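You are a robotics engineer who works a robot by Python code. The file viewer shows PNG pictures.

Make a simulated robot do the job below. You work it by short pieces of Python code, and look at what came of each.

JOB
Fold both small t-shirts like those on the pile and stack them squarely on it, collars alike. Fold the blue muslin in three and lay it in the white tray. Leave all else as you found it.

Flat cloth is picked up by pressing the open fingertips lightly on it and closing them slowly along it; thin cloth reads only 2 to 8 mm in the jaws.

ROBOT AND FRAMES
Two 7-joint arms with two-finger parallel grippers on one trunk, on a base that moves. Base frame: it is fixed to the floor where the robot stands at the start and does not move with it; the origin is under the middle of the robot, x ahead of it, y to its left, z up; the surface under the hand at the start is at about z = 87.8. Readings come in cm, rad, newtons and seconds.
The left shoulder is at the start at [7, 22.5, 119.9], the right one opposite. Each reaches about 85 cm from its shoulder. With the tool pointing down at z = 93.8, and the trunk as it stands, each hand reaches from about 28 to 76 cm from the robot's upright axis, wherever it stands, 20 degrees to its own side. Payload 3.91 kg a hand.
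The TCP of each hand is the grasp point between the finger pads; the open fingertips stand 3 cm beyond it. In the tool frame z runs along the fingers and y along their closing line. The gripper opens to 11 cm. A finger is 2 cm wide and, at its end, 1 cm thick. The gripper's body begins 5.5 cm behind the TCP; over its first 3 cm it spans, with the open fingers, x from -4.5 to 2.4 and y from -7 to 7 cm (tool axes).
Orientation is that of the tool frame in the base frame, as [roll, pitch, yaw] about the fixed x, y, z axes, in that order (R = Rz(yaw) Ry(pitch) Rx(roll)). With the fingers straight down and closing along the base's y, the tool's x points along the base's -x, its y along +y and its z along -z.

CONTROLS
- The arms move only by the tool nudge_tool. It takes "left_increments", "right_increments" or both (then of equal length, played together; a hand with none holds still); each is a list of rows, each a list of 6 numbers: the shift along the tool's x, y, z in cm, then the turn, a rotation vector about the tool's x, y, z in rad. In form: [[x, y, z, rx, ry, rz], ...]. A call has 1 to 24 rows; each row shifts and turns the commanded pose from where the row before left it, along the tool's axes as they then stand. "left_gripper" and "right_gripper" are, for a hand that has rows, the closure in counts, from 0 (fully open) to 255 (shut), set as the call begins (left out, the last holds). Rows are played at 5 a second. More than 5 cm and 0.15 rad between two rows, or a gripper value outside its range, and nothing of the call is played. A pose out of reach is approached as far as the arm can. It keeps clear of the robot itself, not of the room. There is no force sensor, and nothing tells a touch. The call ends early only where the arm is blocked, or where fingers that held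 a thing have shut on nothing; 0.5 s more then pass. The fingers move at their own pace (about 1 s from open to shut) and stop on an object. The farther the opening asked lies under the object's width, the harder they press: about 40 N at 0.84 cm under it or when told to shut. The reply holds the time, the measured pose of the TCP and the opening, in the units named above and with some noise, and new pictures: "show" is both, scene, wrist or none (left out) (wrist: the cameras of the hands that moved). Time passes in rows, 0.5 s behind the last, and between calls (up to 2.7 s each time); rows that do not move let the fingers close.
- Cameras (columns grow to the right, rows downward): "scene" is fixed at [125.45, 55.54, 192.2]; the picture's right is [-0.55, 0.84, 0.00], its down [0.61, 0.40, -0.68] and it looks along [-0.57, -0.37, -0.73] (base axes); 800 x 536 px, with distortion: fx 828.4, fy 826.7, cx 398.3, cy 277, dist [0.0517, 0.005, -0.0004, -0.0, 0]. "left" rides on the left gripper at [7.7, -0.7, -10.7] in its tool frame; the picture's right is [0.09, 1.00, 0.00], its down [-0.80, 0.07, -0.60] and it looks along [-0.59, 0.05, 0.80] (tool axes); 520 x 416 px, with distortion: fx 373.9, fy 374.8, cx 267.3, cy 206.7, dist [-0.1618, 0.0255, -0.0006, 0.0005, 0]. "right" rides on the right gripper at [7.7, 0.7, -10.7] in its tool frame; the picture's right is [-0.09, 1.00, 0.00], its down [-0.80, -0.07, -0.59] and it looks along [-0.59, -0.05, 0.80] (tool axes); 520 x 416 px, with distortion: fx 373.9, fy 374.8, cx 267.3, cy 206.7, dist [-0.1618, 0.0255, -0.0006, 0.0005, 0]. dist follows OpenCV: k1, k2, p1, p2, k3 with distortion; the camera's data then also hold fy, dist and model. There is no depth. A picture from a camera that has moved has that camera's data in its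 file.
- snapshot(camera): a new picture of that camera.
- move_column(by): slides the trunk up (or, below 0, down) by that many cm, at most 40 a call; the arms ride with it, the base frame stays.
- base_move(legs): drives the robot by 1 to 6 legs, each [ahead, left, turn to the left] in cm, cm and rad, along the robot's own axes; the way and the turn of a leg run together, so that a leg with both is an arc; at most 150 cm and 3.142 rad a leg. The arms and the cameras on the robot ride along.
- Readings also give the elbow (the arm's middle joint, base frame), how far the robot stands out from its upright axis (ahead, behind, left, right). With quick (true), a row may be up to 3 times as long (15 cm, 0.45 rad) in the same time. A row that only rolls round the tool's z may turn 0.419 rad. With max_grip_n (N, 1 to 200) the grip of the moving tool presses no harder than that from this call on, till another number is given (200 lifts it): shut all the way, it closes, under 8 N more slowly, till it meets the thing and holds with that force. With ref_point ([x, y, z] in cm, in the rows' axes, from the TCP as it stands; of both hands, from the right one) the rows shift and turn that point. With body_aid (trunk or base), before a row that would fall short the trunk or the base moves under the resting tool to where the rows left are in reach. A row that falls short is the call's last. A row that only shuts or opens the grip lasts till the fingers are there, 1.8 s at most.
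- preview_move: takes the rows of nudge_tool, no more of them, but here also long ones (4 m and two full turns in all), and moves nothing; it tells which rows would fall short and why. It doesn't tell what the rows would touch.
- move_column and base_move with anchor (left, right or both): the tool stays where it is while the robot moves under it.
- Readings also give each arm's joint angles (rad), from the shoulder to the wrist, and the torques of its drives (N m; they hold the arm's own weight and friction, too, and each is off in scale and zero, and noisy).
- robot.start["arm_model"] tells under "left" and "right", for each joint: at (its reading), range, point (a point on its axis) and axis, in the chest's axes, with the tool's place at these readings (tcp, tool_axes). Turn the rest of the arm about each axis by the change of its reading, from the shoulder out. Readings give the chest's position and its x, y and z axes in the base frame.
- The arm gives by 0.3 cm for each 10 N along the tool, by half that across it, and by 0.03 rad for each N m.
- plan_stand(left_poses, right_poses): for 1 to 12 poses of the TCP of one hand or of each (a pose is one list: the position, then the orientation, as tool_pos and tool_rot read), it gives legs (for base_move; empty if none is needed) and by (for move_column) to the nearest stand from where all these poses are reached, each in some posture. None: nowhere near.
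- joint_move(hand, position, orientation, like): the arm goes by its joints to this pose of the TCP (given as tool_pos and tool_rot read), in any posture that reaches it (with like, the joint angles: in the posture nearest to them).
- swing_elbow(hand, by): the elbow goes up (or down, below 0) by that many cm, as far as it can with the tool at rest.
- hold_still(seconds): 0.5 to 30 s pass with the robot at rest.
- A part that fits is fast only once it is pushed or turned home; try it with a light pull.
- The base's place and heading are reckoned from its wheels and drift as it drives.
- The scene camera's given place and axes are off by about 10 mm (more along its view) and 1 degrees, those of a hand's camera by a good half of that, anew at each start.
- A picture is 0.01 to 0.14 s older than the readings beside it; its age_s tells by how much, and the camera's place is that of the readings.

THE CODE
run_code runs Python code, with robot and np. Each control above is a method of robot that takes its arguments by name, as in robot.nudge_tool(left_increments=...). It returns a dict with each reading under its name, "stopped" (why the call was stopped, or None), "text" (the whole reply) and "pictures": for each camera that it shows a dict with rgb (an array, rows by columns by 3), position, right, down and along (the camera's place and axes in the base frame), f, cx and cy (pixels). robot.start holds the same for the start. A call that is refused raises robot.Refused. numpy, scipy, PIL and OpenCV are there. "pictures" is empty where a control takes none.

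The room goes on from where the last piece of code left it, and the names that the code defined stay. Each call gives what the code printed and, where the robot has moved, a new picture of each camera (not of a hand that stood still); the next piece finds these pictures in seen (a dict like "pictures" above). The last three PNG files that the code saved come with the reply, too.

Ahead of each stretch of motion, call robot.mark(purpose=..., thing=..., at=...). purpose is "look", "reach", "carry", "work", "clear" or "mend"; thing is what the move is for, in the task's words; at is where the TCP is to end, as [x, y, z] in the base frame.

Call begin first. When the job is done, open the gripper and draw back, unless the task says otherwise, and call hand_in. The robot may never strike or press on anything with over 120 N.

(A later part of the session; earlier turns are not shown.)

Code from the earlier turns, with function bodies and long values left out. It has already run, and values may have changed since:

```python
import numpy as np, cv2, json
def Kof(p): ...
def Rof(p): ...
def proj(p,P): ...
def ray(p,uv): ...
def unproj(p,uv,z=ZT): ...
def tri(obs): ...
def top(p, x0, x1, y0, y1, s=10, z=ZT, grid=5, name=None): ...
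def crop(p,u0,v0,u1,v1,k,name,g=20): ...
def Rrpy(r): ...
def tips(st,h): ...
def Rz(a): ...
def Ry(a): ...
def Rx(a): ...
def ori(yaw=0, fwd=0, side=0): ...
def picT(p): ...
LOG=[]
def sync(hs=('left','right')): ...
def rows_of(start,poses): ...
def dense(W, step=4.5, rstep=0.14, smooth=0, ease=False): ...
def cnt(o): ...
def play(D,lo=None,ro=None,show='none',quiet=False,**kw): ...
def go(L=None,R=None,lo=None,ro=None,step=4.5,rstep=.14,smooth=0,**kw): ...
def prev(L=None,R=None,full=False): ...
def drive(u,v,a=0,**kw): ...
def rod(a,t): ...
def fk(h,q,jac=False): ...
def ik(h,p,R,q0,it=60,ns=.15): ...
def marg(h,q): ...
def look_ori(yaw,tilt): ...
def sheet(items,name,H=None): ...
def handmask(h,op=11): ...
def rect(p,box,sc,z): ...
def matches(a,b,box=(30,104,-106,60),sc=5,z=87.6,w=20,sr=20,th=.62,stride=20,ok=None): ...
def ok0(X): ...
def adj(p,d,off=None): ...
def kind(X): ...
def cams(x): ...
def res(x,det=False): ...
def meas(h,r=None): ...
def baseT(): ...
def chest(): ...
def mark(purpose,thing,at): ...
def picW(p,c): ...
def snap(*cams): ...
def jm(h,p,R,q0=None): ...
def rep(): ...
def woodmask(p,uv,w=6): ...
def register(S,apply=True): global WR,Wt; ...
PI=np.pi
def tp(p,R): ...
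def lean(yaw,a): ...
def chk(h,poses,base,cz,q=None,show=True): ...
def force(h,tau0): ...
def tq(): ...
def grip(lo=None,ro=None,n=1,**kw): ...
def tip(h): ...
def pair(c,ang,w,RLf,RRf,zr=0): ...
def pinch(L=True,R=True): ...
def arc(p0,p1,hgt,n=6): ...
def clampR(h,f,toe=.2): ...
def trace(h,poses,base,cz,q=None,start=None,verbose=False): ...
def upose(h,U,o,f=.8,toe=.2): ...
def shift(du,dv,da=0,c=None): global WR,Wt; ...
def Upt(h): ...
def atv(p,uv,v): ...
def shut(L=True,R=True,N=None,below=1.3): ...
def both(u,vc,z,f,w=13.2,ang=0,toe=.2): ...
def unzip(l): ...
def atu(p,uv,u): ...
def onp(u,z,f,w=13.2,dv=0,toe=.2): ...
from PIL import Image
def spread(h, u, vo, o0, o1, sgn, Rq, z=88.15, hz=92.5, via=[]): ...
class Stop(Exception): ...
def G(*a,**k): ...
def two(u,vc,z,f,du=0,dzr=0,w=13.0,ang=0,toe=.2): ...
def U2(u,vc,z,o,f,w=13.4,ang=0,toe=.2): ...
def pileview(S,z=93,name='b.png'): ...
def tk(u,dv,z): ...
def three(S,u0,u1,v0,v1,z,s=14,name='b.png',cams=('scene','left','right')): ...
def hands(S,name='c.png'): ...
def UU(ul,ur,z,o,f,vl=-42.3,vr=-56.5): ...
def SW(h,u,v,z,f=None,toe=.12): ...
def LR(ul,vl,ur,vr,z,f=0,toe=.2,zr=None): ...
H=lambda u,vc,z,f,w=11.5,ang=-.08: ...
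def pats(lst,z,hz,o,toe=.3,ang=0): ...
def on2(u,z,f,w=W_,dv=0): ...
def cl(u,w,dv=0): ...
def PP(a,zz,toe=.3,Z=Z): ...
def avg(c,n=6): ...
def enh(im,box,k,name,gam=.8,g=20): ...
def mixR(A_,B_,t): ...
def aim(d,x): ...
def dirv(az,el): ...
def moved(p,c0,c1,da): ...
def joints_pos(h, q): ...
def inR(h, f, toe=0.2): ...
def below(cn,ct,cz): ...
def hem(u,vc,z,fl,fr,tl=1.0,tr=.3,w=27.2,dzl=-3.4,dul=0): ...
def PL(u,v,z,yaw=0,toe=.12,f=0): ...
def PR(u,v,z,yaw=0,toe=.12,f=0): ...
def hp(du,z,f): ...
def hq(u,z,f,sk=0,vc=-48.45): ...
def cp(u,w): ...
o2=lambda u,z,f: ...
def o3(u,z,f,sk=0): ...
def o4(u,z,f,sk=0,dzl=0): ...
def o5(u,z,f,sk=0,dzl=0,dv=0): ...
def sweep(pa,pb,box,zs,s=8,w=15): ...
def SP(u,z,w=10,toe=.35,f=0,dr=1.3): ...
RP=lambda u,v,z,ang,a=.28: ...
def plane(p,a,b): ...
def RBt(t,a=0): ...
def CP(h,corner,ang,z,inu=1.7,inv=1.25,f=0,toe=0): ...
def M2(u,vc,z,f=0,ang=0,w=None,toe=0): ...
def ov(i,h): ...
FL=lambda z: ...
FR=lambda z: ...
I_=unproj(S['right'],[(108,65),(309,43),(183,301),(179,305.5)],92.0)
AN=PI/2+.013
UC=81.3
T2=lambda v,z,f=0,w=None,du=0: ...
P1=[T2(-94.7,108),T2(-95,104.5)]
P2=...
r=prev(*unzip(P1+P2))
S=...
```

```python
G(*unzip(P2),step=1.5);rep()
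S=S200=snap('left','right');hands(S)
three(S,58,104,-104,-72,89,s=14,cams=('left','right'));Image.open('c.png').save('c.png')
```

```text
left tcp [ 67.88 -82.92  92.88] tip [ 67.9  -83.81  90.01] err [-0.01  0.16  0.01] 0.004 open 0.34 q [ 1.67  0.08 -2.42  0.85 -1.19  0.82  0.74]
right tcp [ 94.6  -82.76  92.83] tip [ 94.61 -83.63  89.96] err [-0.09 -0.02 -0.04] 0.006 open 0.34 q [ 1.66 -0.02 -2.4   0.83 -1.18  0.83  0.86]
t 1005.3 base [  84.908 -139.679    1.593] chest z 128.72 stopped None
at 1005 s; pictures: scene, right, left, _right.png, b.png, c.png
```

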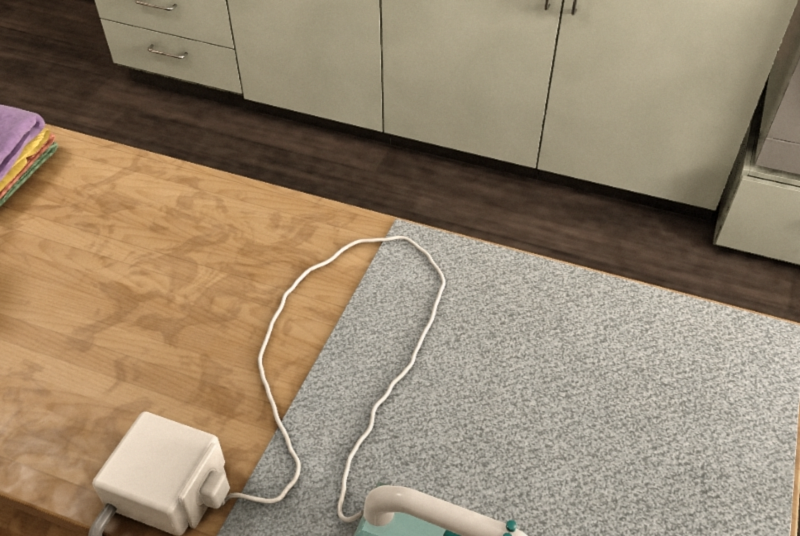

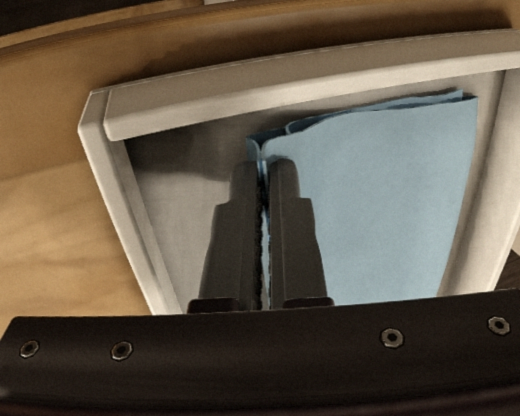

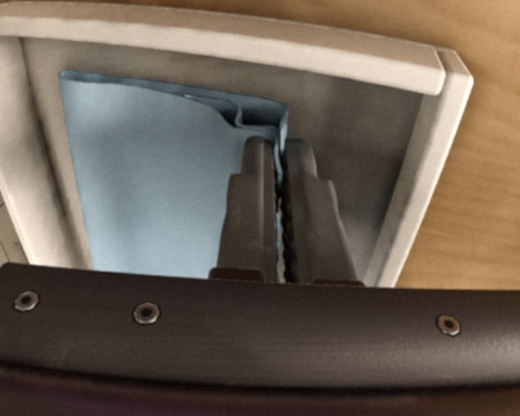

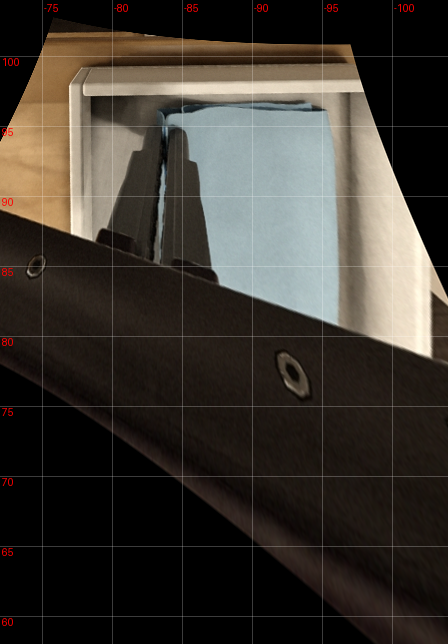

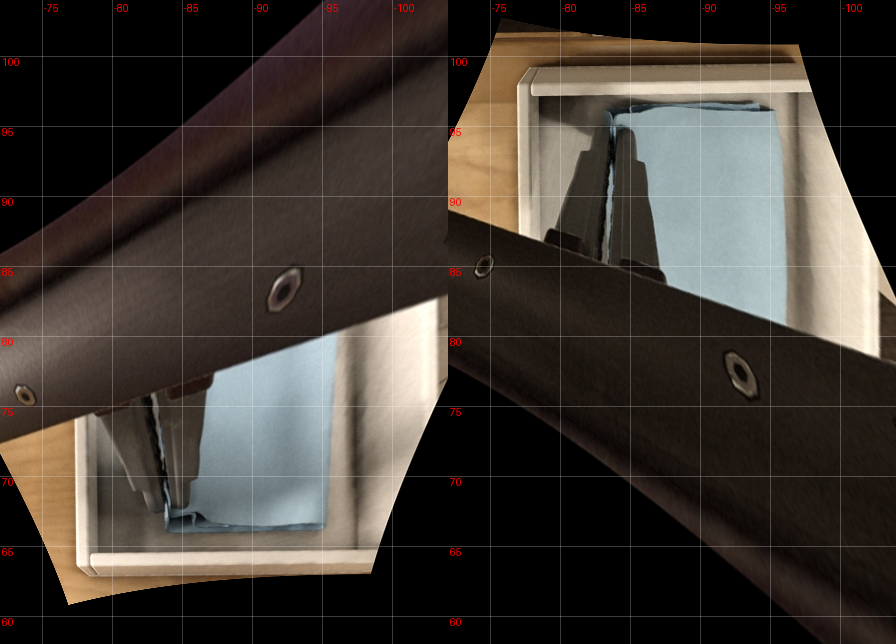

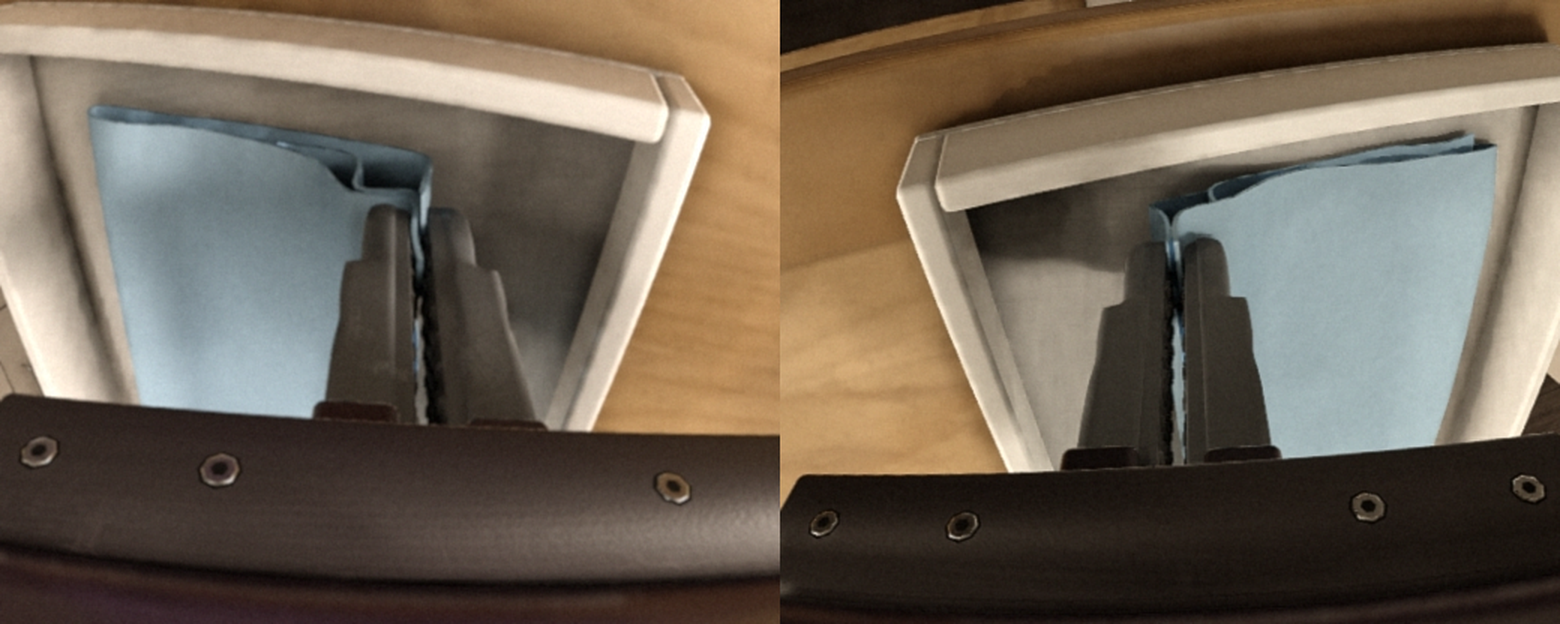

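```python
mark('clear','folded blue muslin (let go in the tray)',(68,-86,105))
D=[T2(-83.7,89.9,-.27),T2(-83.6,89.75,-.22),T2(-83.5,89.6,-.16),T2(-83.3,89.45,-.1)]
play(dict(zip(('left','right'),unzip(D))),2.4,2.4,max_grip_n=200,quiet=True)
D=[T2(-82.9,89.3,-.04),T2(-82.5,89.2,0),T2(-82.2,89.15,.02),T2(-82.2,89.6,.03),T2(-82.0,91.2,.03),T2(-81.9,93.5,.03),T2(-83,97,0),T2(-85,100.5,0),T2(-86.5,103,0)]
play(dict(zip(('left','right'),unzip(D))))
S=S201=snap('left','right');hands(S)
three(S,58,104,-104,-72,88.8,s=14,cams=('left','right'));Image.open('c.png').save('c.png')
```

```text
left tcp [ 67.82 -86.57 105.97] tip [ 67.82 -86.57 102.97] err [-0.08  0.11 -0.03] 0.004 open 2.41 q [ 2.01  0.51 -2.09  1.58 -1.27  0.38  1.02]
right tcp [ 94.66 -86.33 105.93] tip [ 94.66 -86.33 102.93] err [-0.04  0.   -0.07] 0.001 open 2.41 q [ 2.01  0.37 -2.09  1.56 -1.23  0.41  1.17]
t 1009.6 base [  84.908 -139.679    1.593] chest z 128.63 stopped None
at 1010 s; pictures: scene, right, left, _right.png, b.png, c.png
```

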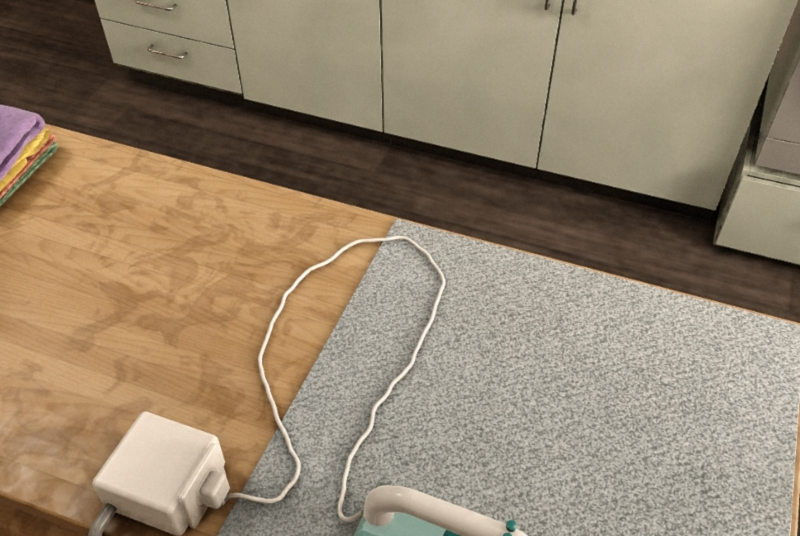

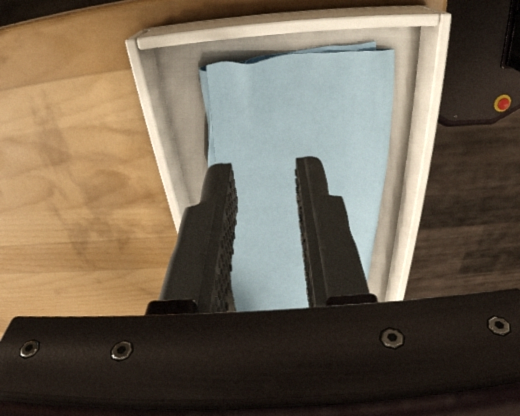

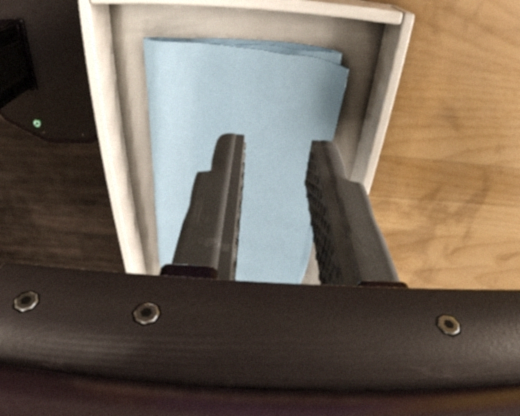

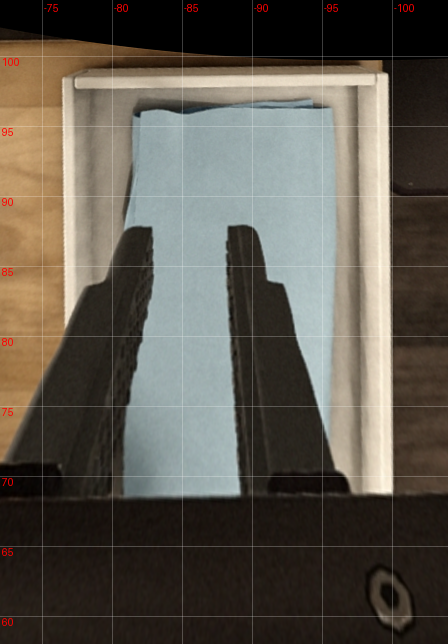

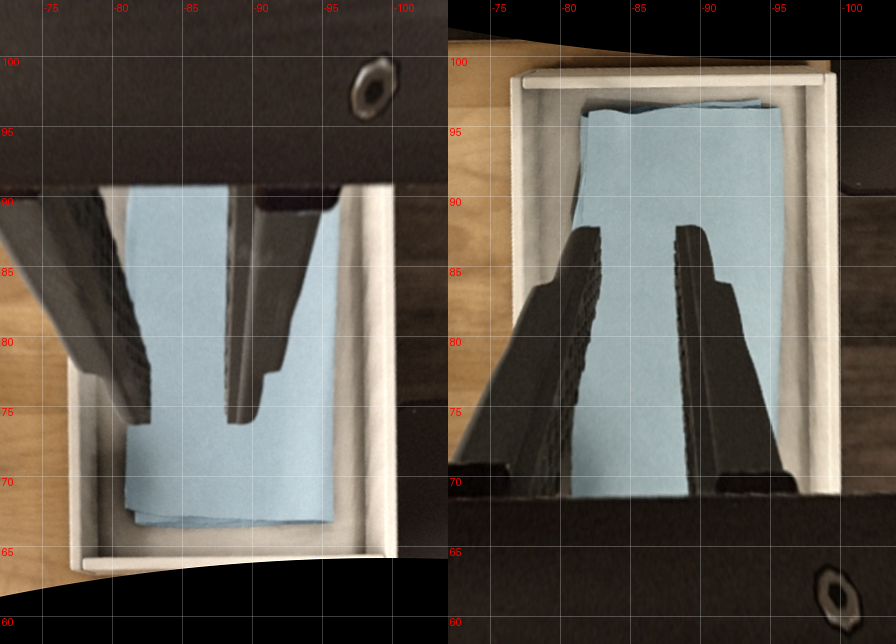

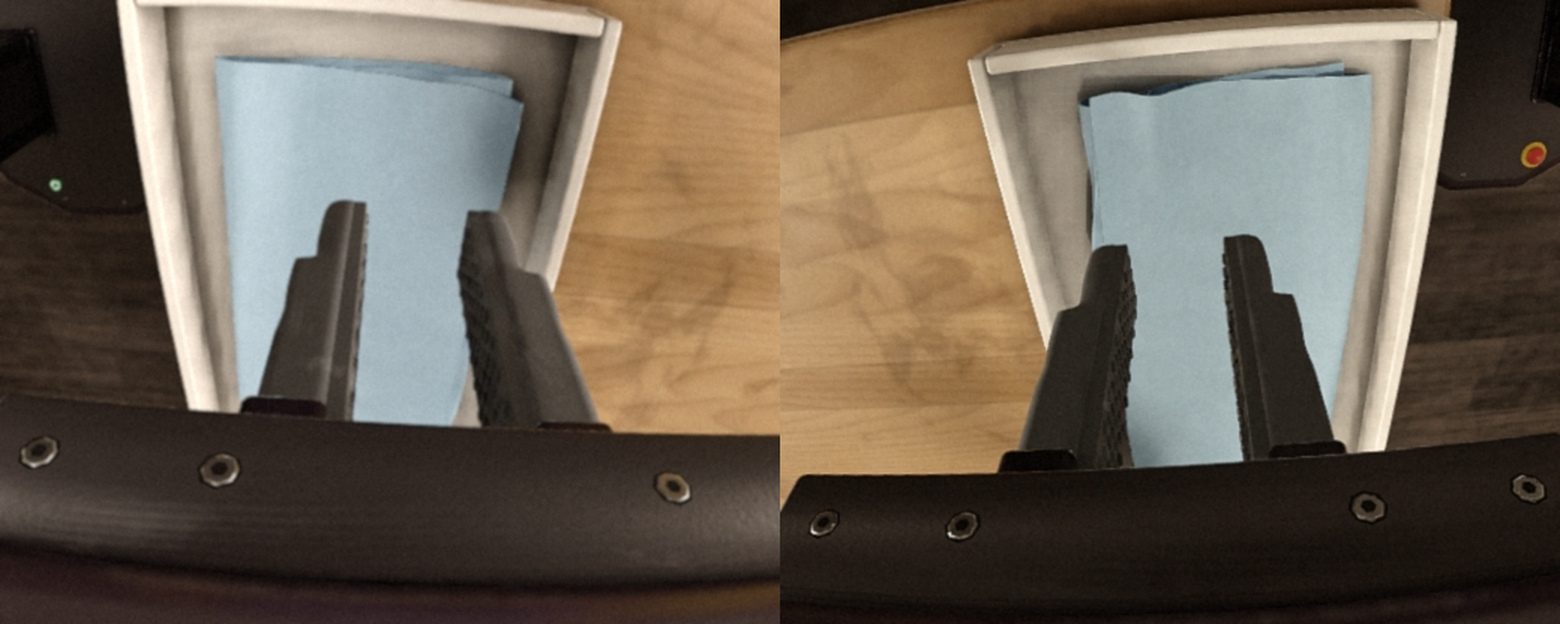

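```python
enh(avg('left',10),(130,20,370,140),5,'a1.png',gam=1.3);enh(avg('right',10),(180,25,420,145),5,'a2.png',gam=1.3)
Image.fromarray(np.vstack([np.array(Image.open('a1.png')),np.array(Image.open('a2.png'))])).save('a.png')
```

```text
at 1010 s; pictures: a1.png, a2.png, a.png
```

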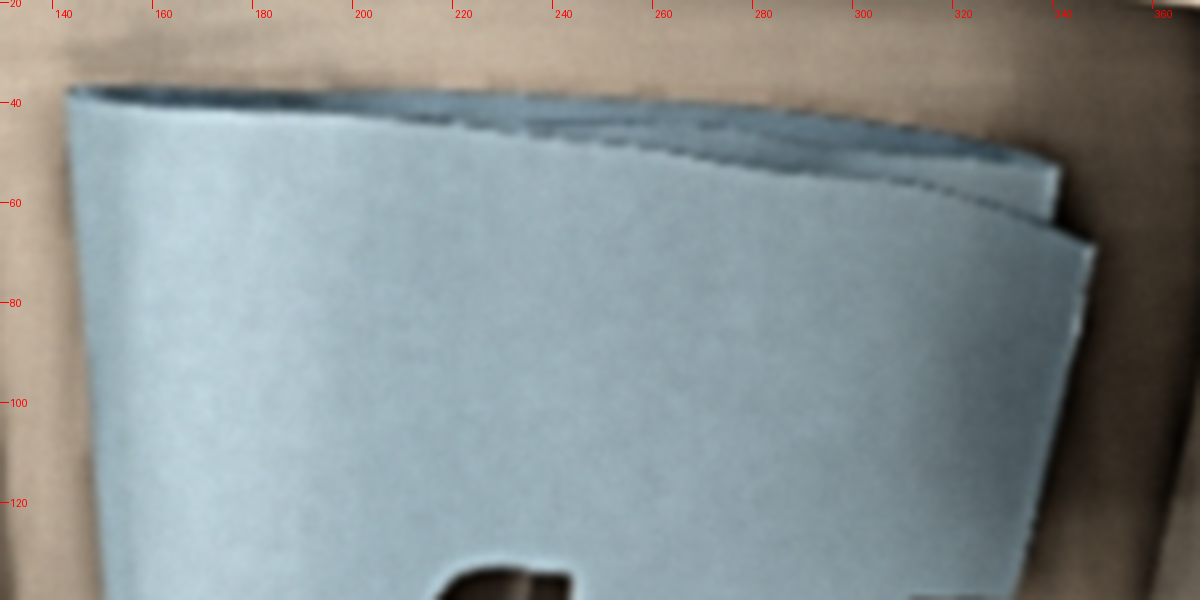

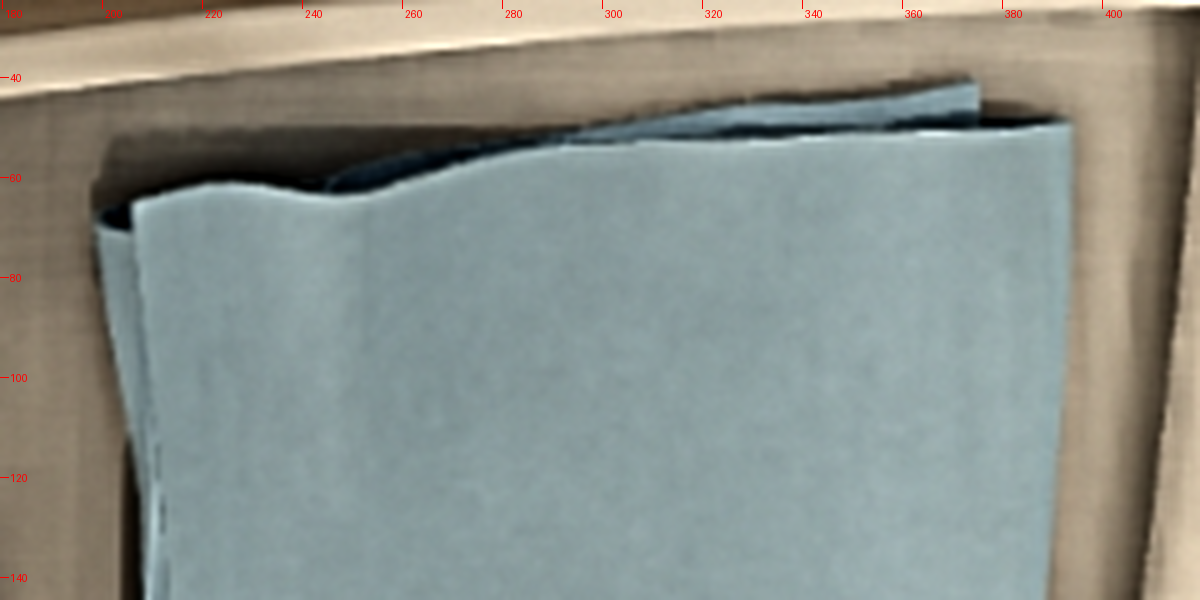

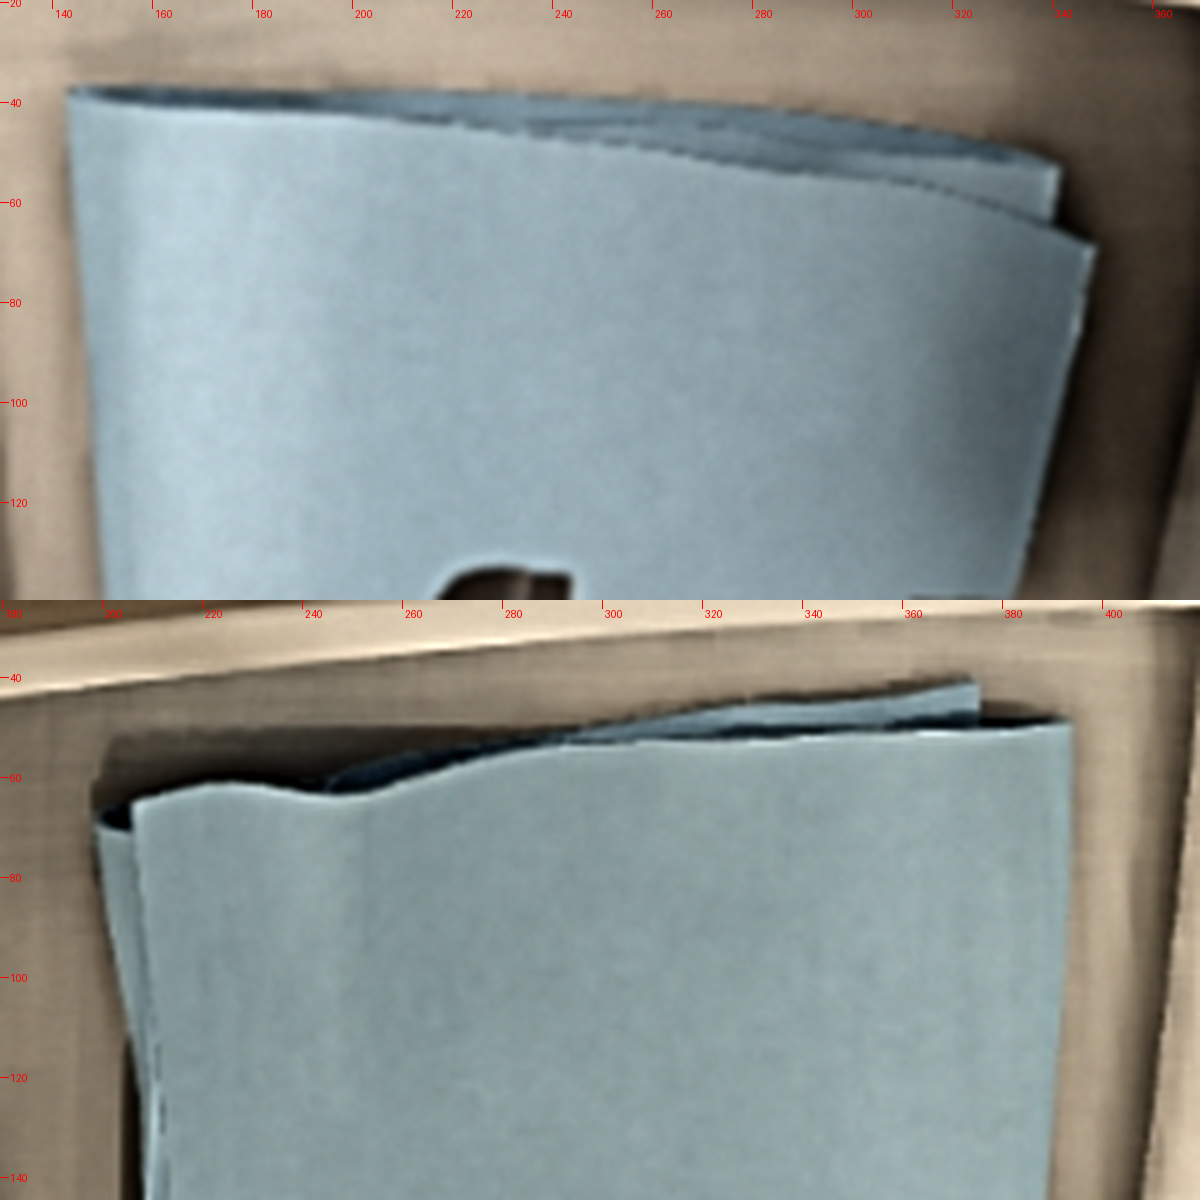

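```python
mark('work','folded blue muslin (smooth the corners)',(67.9,-81.8,91.7))
G(*unzip([T2(-85.6,95,0,27.2),T2(-85,90.6,0,27.2)]),1.3,1.3,step=3.5)
D=[T2(v,z,0,27.2) for v,z in[(-84.5,89.7),(-83.7,89.35),(-82.8,89.25),(-81.9,89.2),(-81.6,89.0),(-81.6,88.7),(-81.6,88.7),(-81.6,88.7),(-81.6,89.8),(-81.7,92.5),(-82.5,96)]]
play(dict(zip(('left','right'),unzip(D))))
mark('clear','folded blue muslin',(66,-90,122))
G(*unzip([T2(-86,106,0,28),T2(-90,119,0,29)]),9,9,step=4,smooth=1);rep()
S=S202=snap('left','right','scene');hands(S)
three(S,50,104,-104,-72,88.8,s=14,cams=('left','right'));Image.open('c.png').save('c.png')
```

```text
left tcp [ 67.69 -82.69  98.96] tip [ 67.69 -82.7   95.96] err [-0.01 -0.02 -0.04] 0.007 open 1.33 q [ 1.85  0.4  -2.16  1.35 -1.16  0.35  0.94]
right tcp [ 94.84 -82.35  98.99] tip [ 94.84 -82.35  95.99] err [-0.06 -0.03 -0.01] 0.003 open 1.33 q [ 1.82  0.28 -2.11  1.31 -1.18  0.35  1.04]
t 1013.7 base [  84.908 -139.679    1.593] chest z 128.72 stopped None
left tcp [ 66.79 -90.33 122.01] tip [ 66.79 -90.32 119.01] err [-0.01 -0.14  0.01] 0.007 open 9.04 q [ 2.5   0.47 -2.26  1.67 -1.32  0.77  1.  ]
right tcp [ 95.72 -89.93 121.98] tip [ 95.72 -89.93 118.98] err [-0.08 -0.12 -0.02] 0.001 open 8.98 q [ 2.47  0.35 -2.19  1.65 -1.28  0.8   1.16]
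t 1016.3 base [  84.908 -139.679    1.593] chest z 128.77 stopped None
at 1016 s; pictures: scene, right, left, _right.png, b.png, c.png
```

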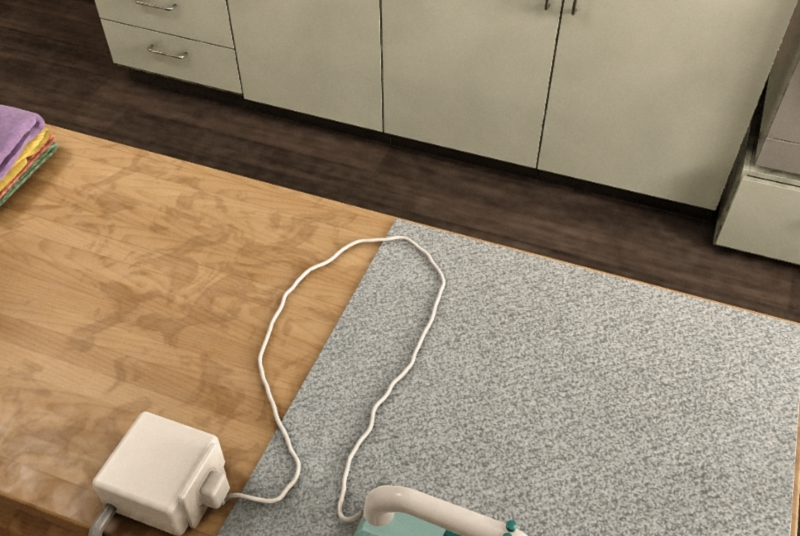

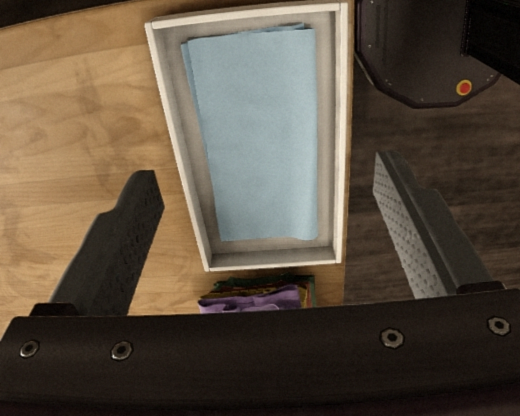

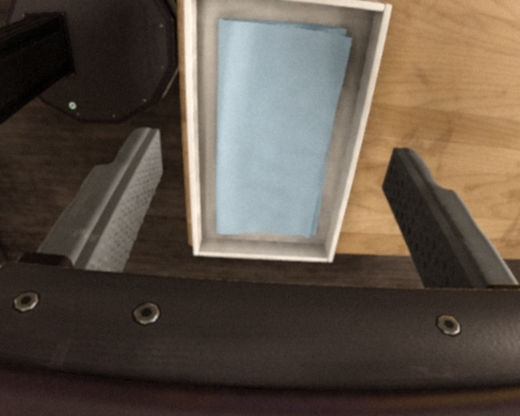

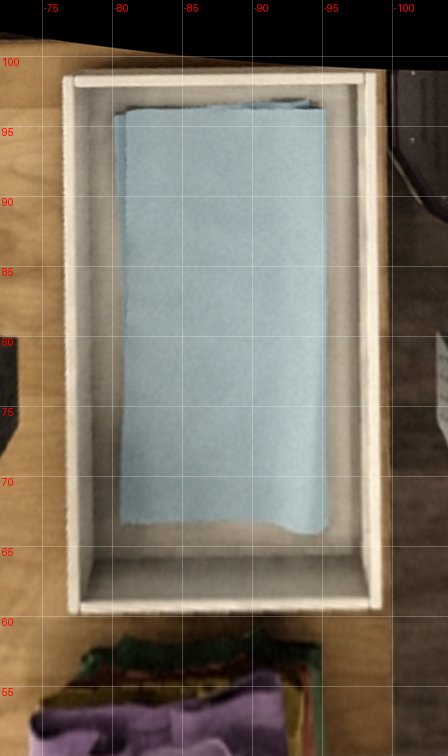

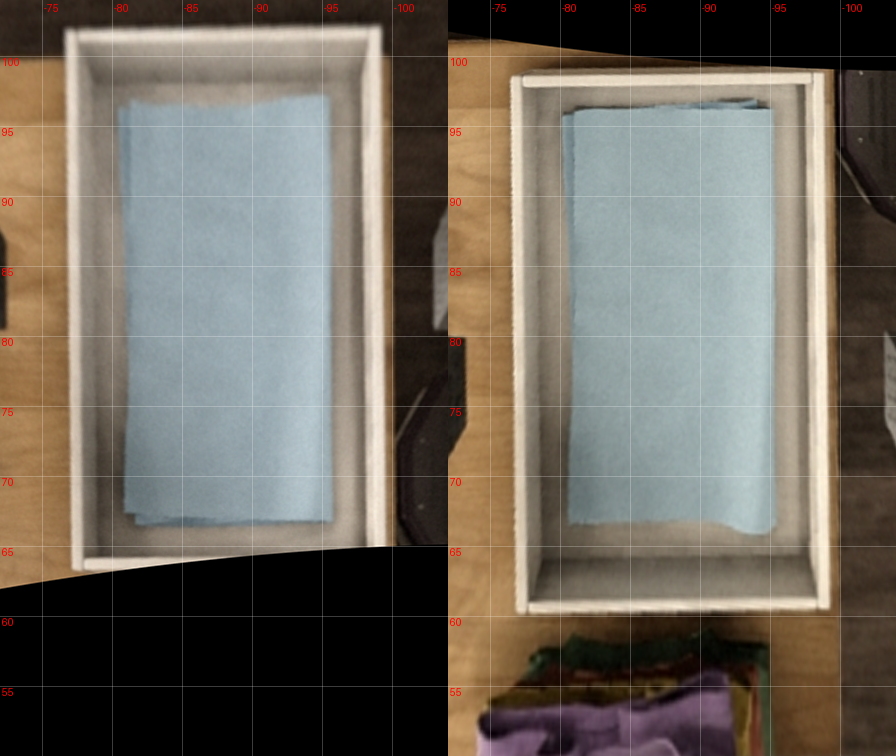

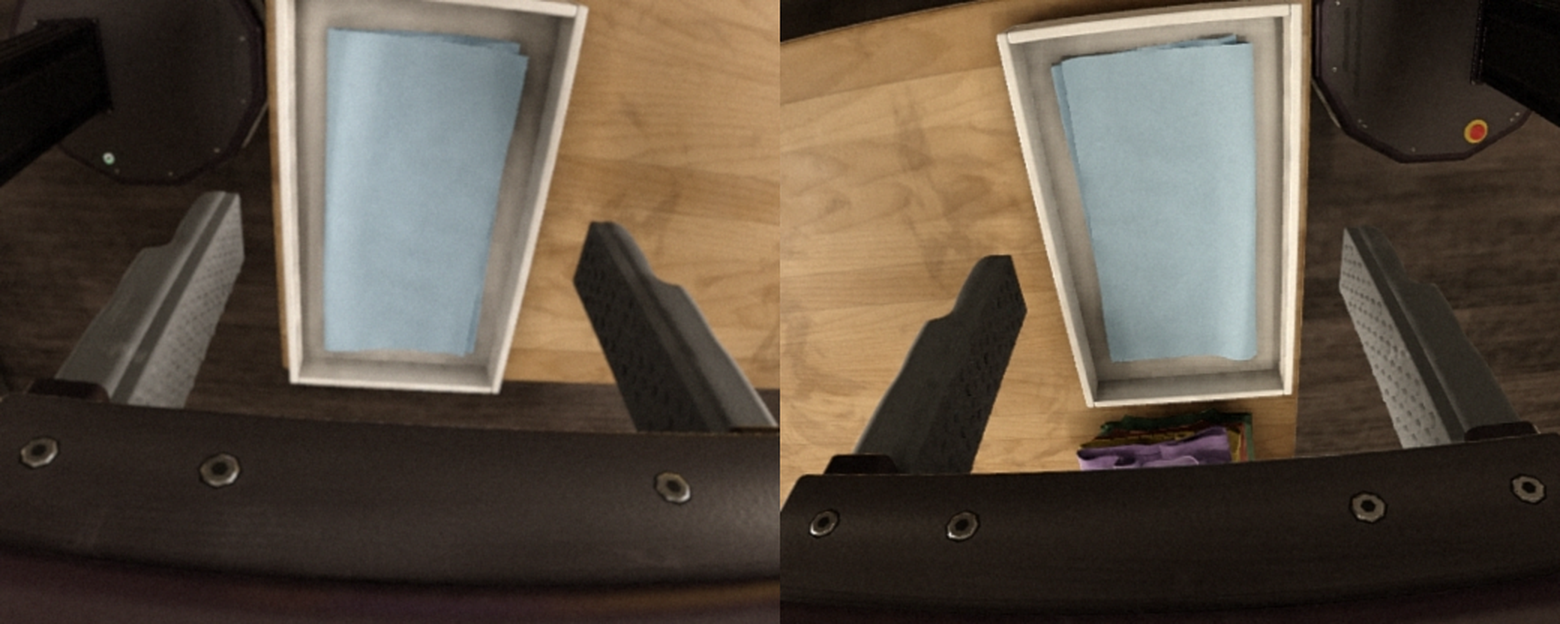

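```python
im=avg('right',16)
enh(im,(185,255,345,320),8,'a.png',gam=.55)
s0=LOG[0]['scene']['rgb'];s1=avg('scene',6).astype(np.uint8)
Image.fromarray(np.hstack([s0,s1])).save('b.png')
enh(s0,(0,70,160,230),4,'c1.png');enh(s1,(0,70,160,230),4,'c2.png');sheet(['c1.png','c2.png'],'c.png')
Image.open('a.png').save('a.png');Image.open('b.png').save('b.png');Image.open('c.png').save('c.png')
```

```text
at 1016 s; pictures: a.png, b.png, c.png
```

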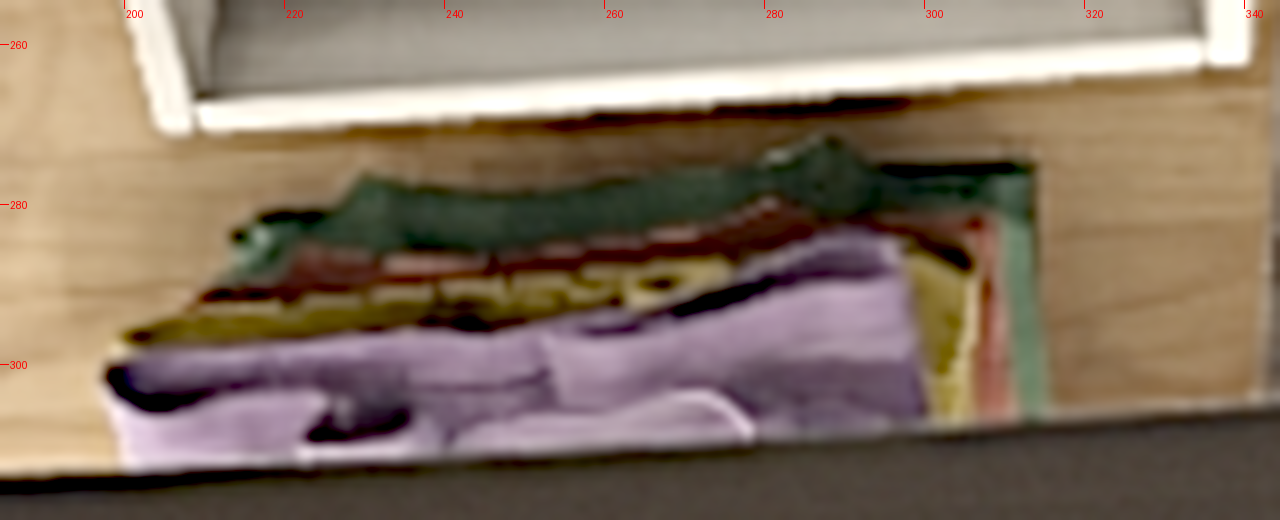

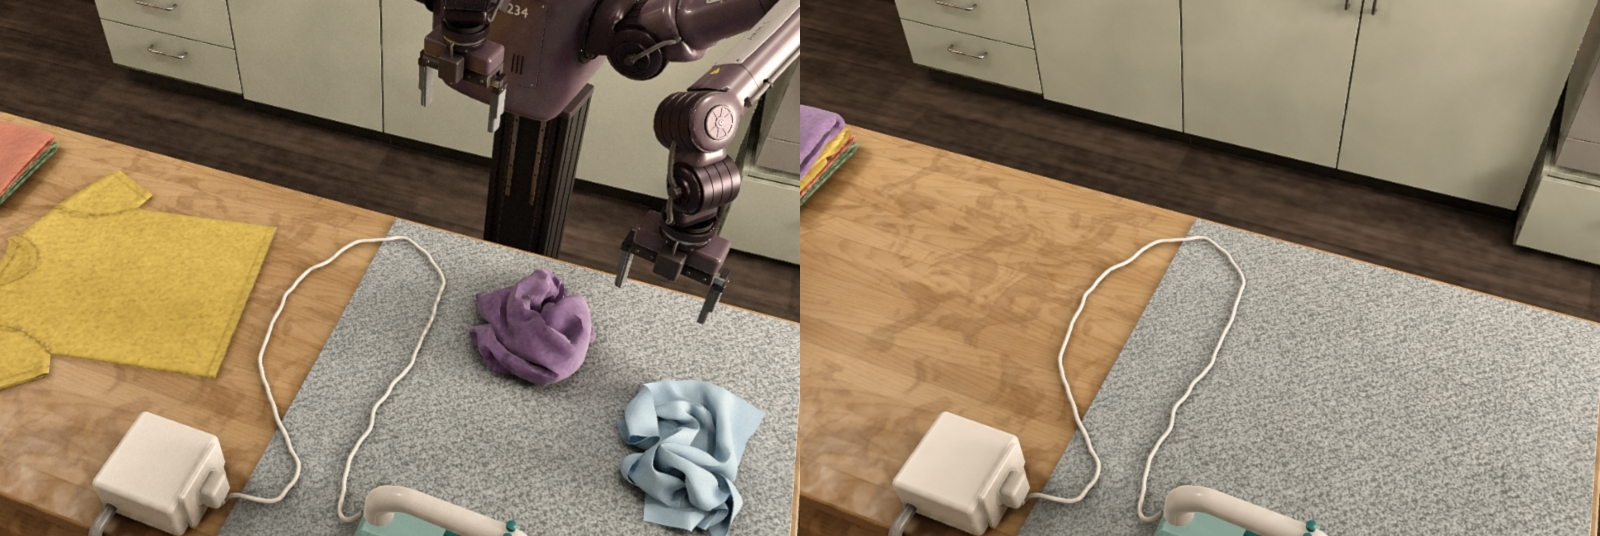

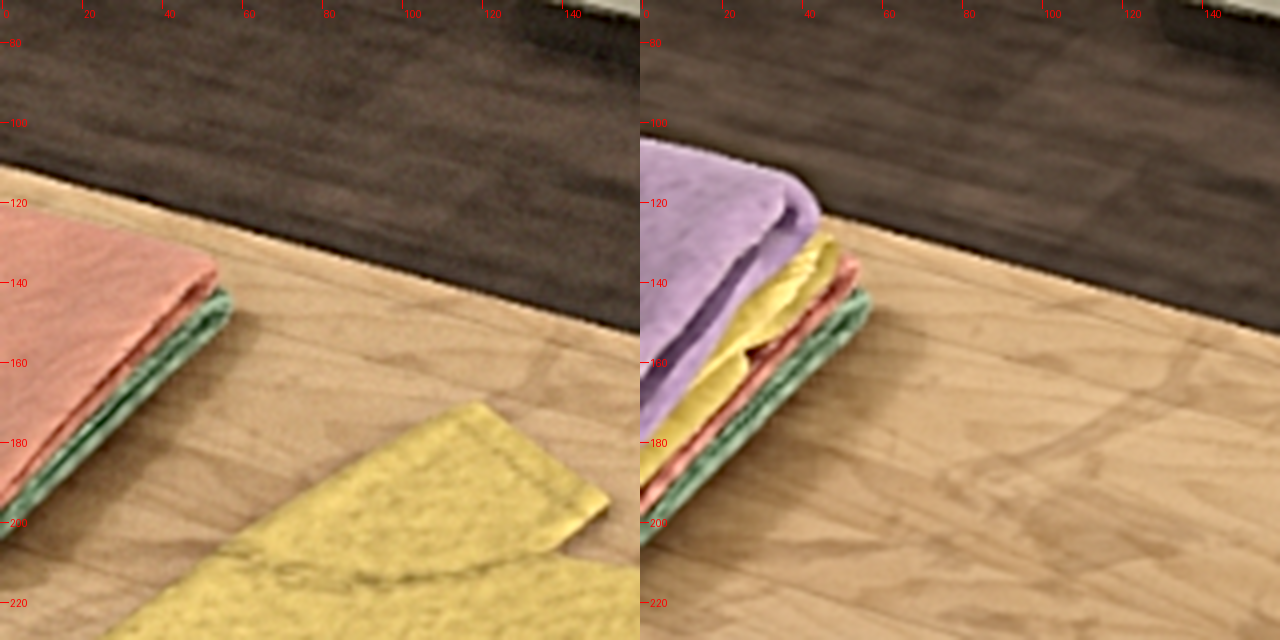

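Request:
hand_in()

```text
Handed in.
```

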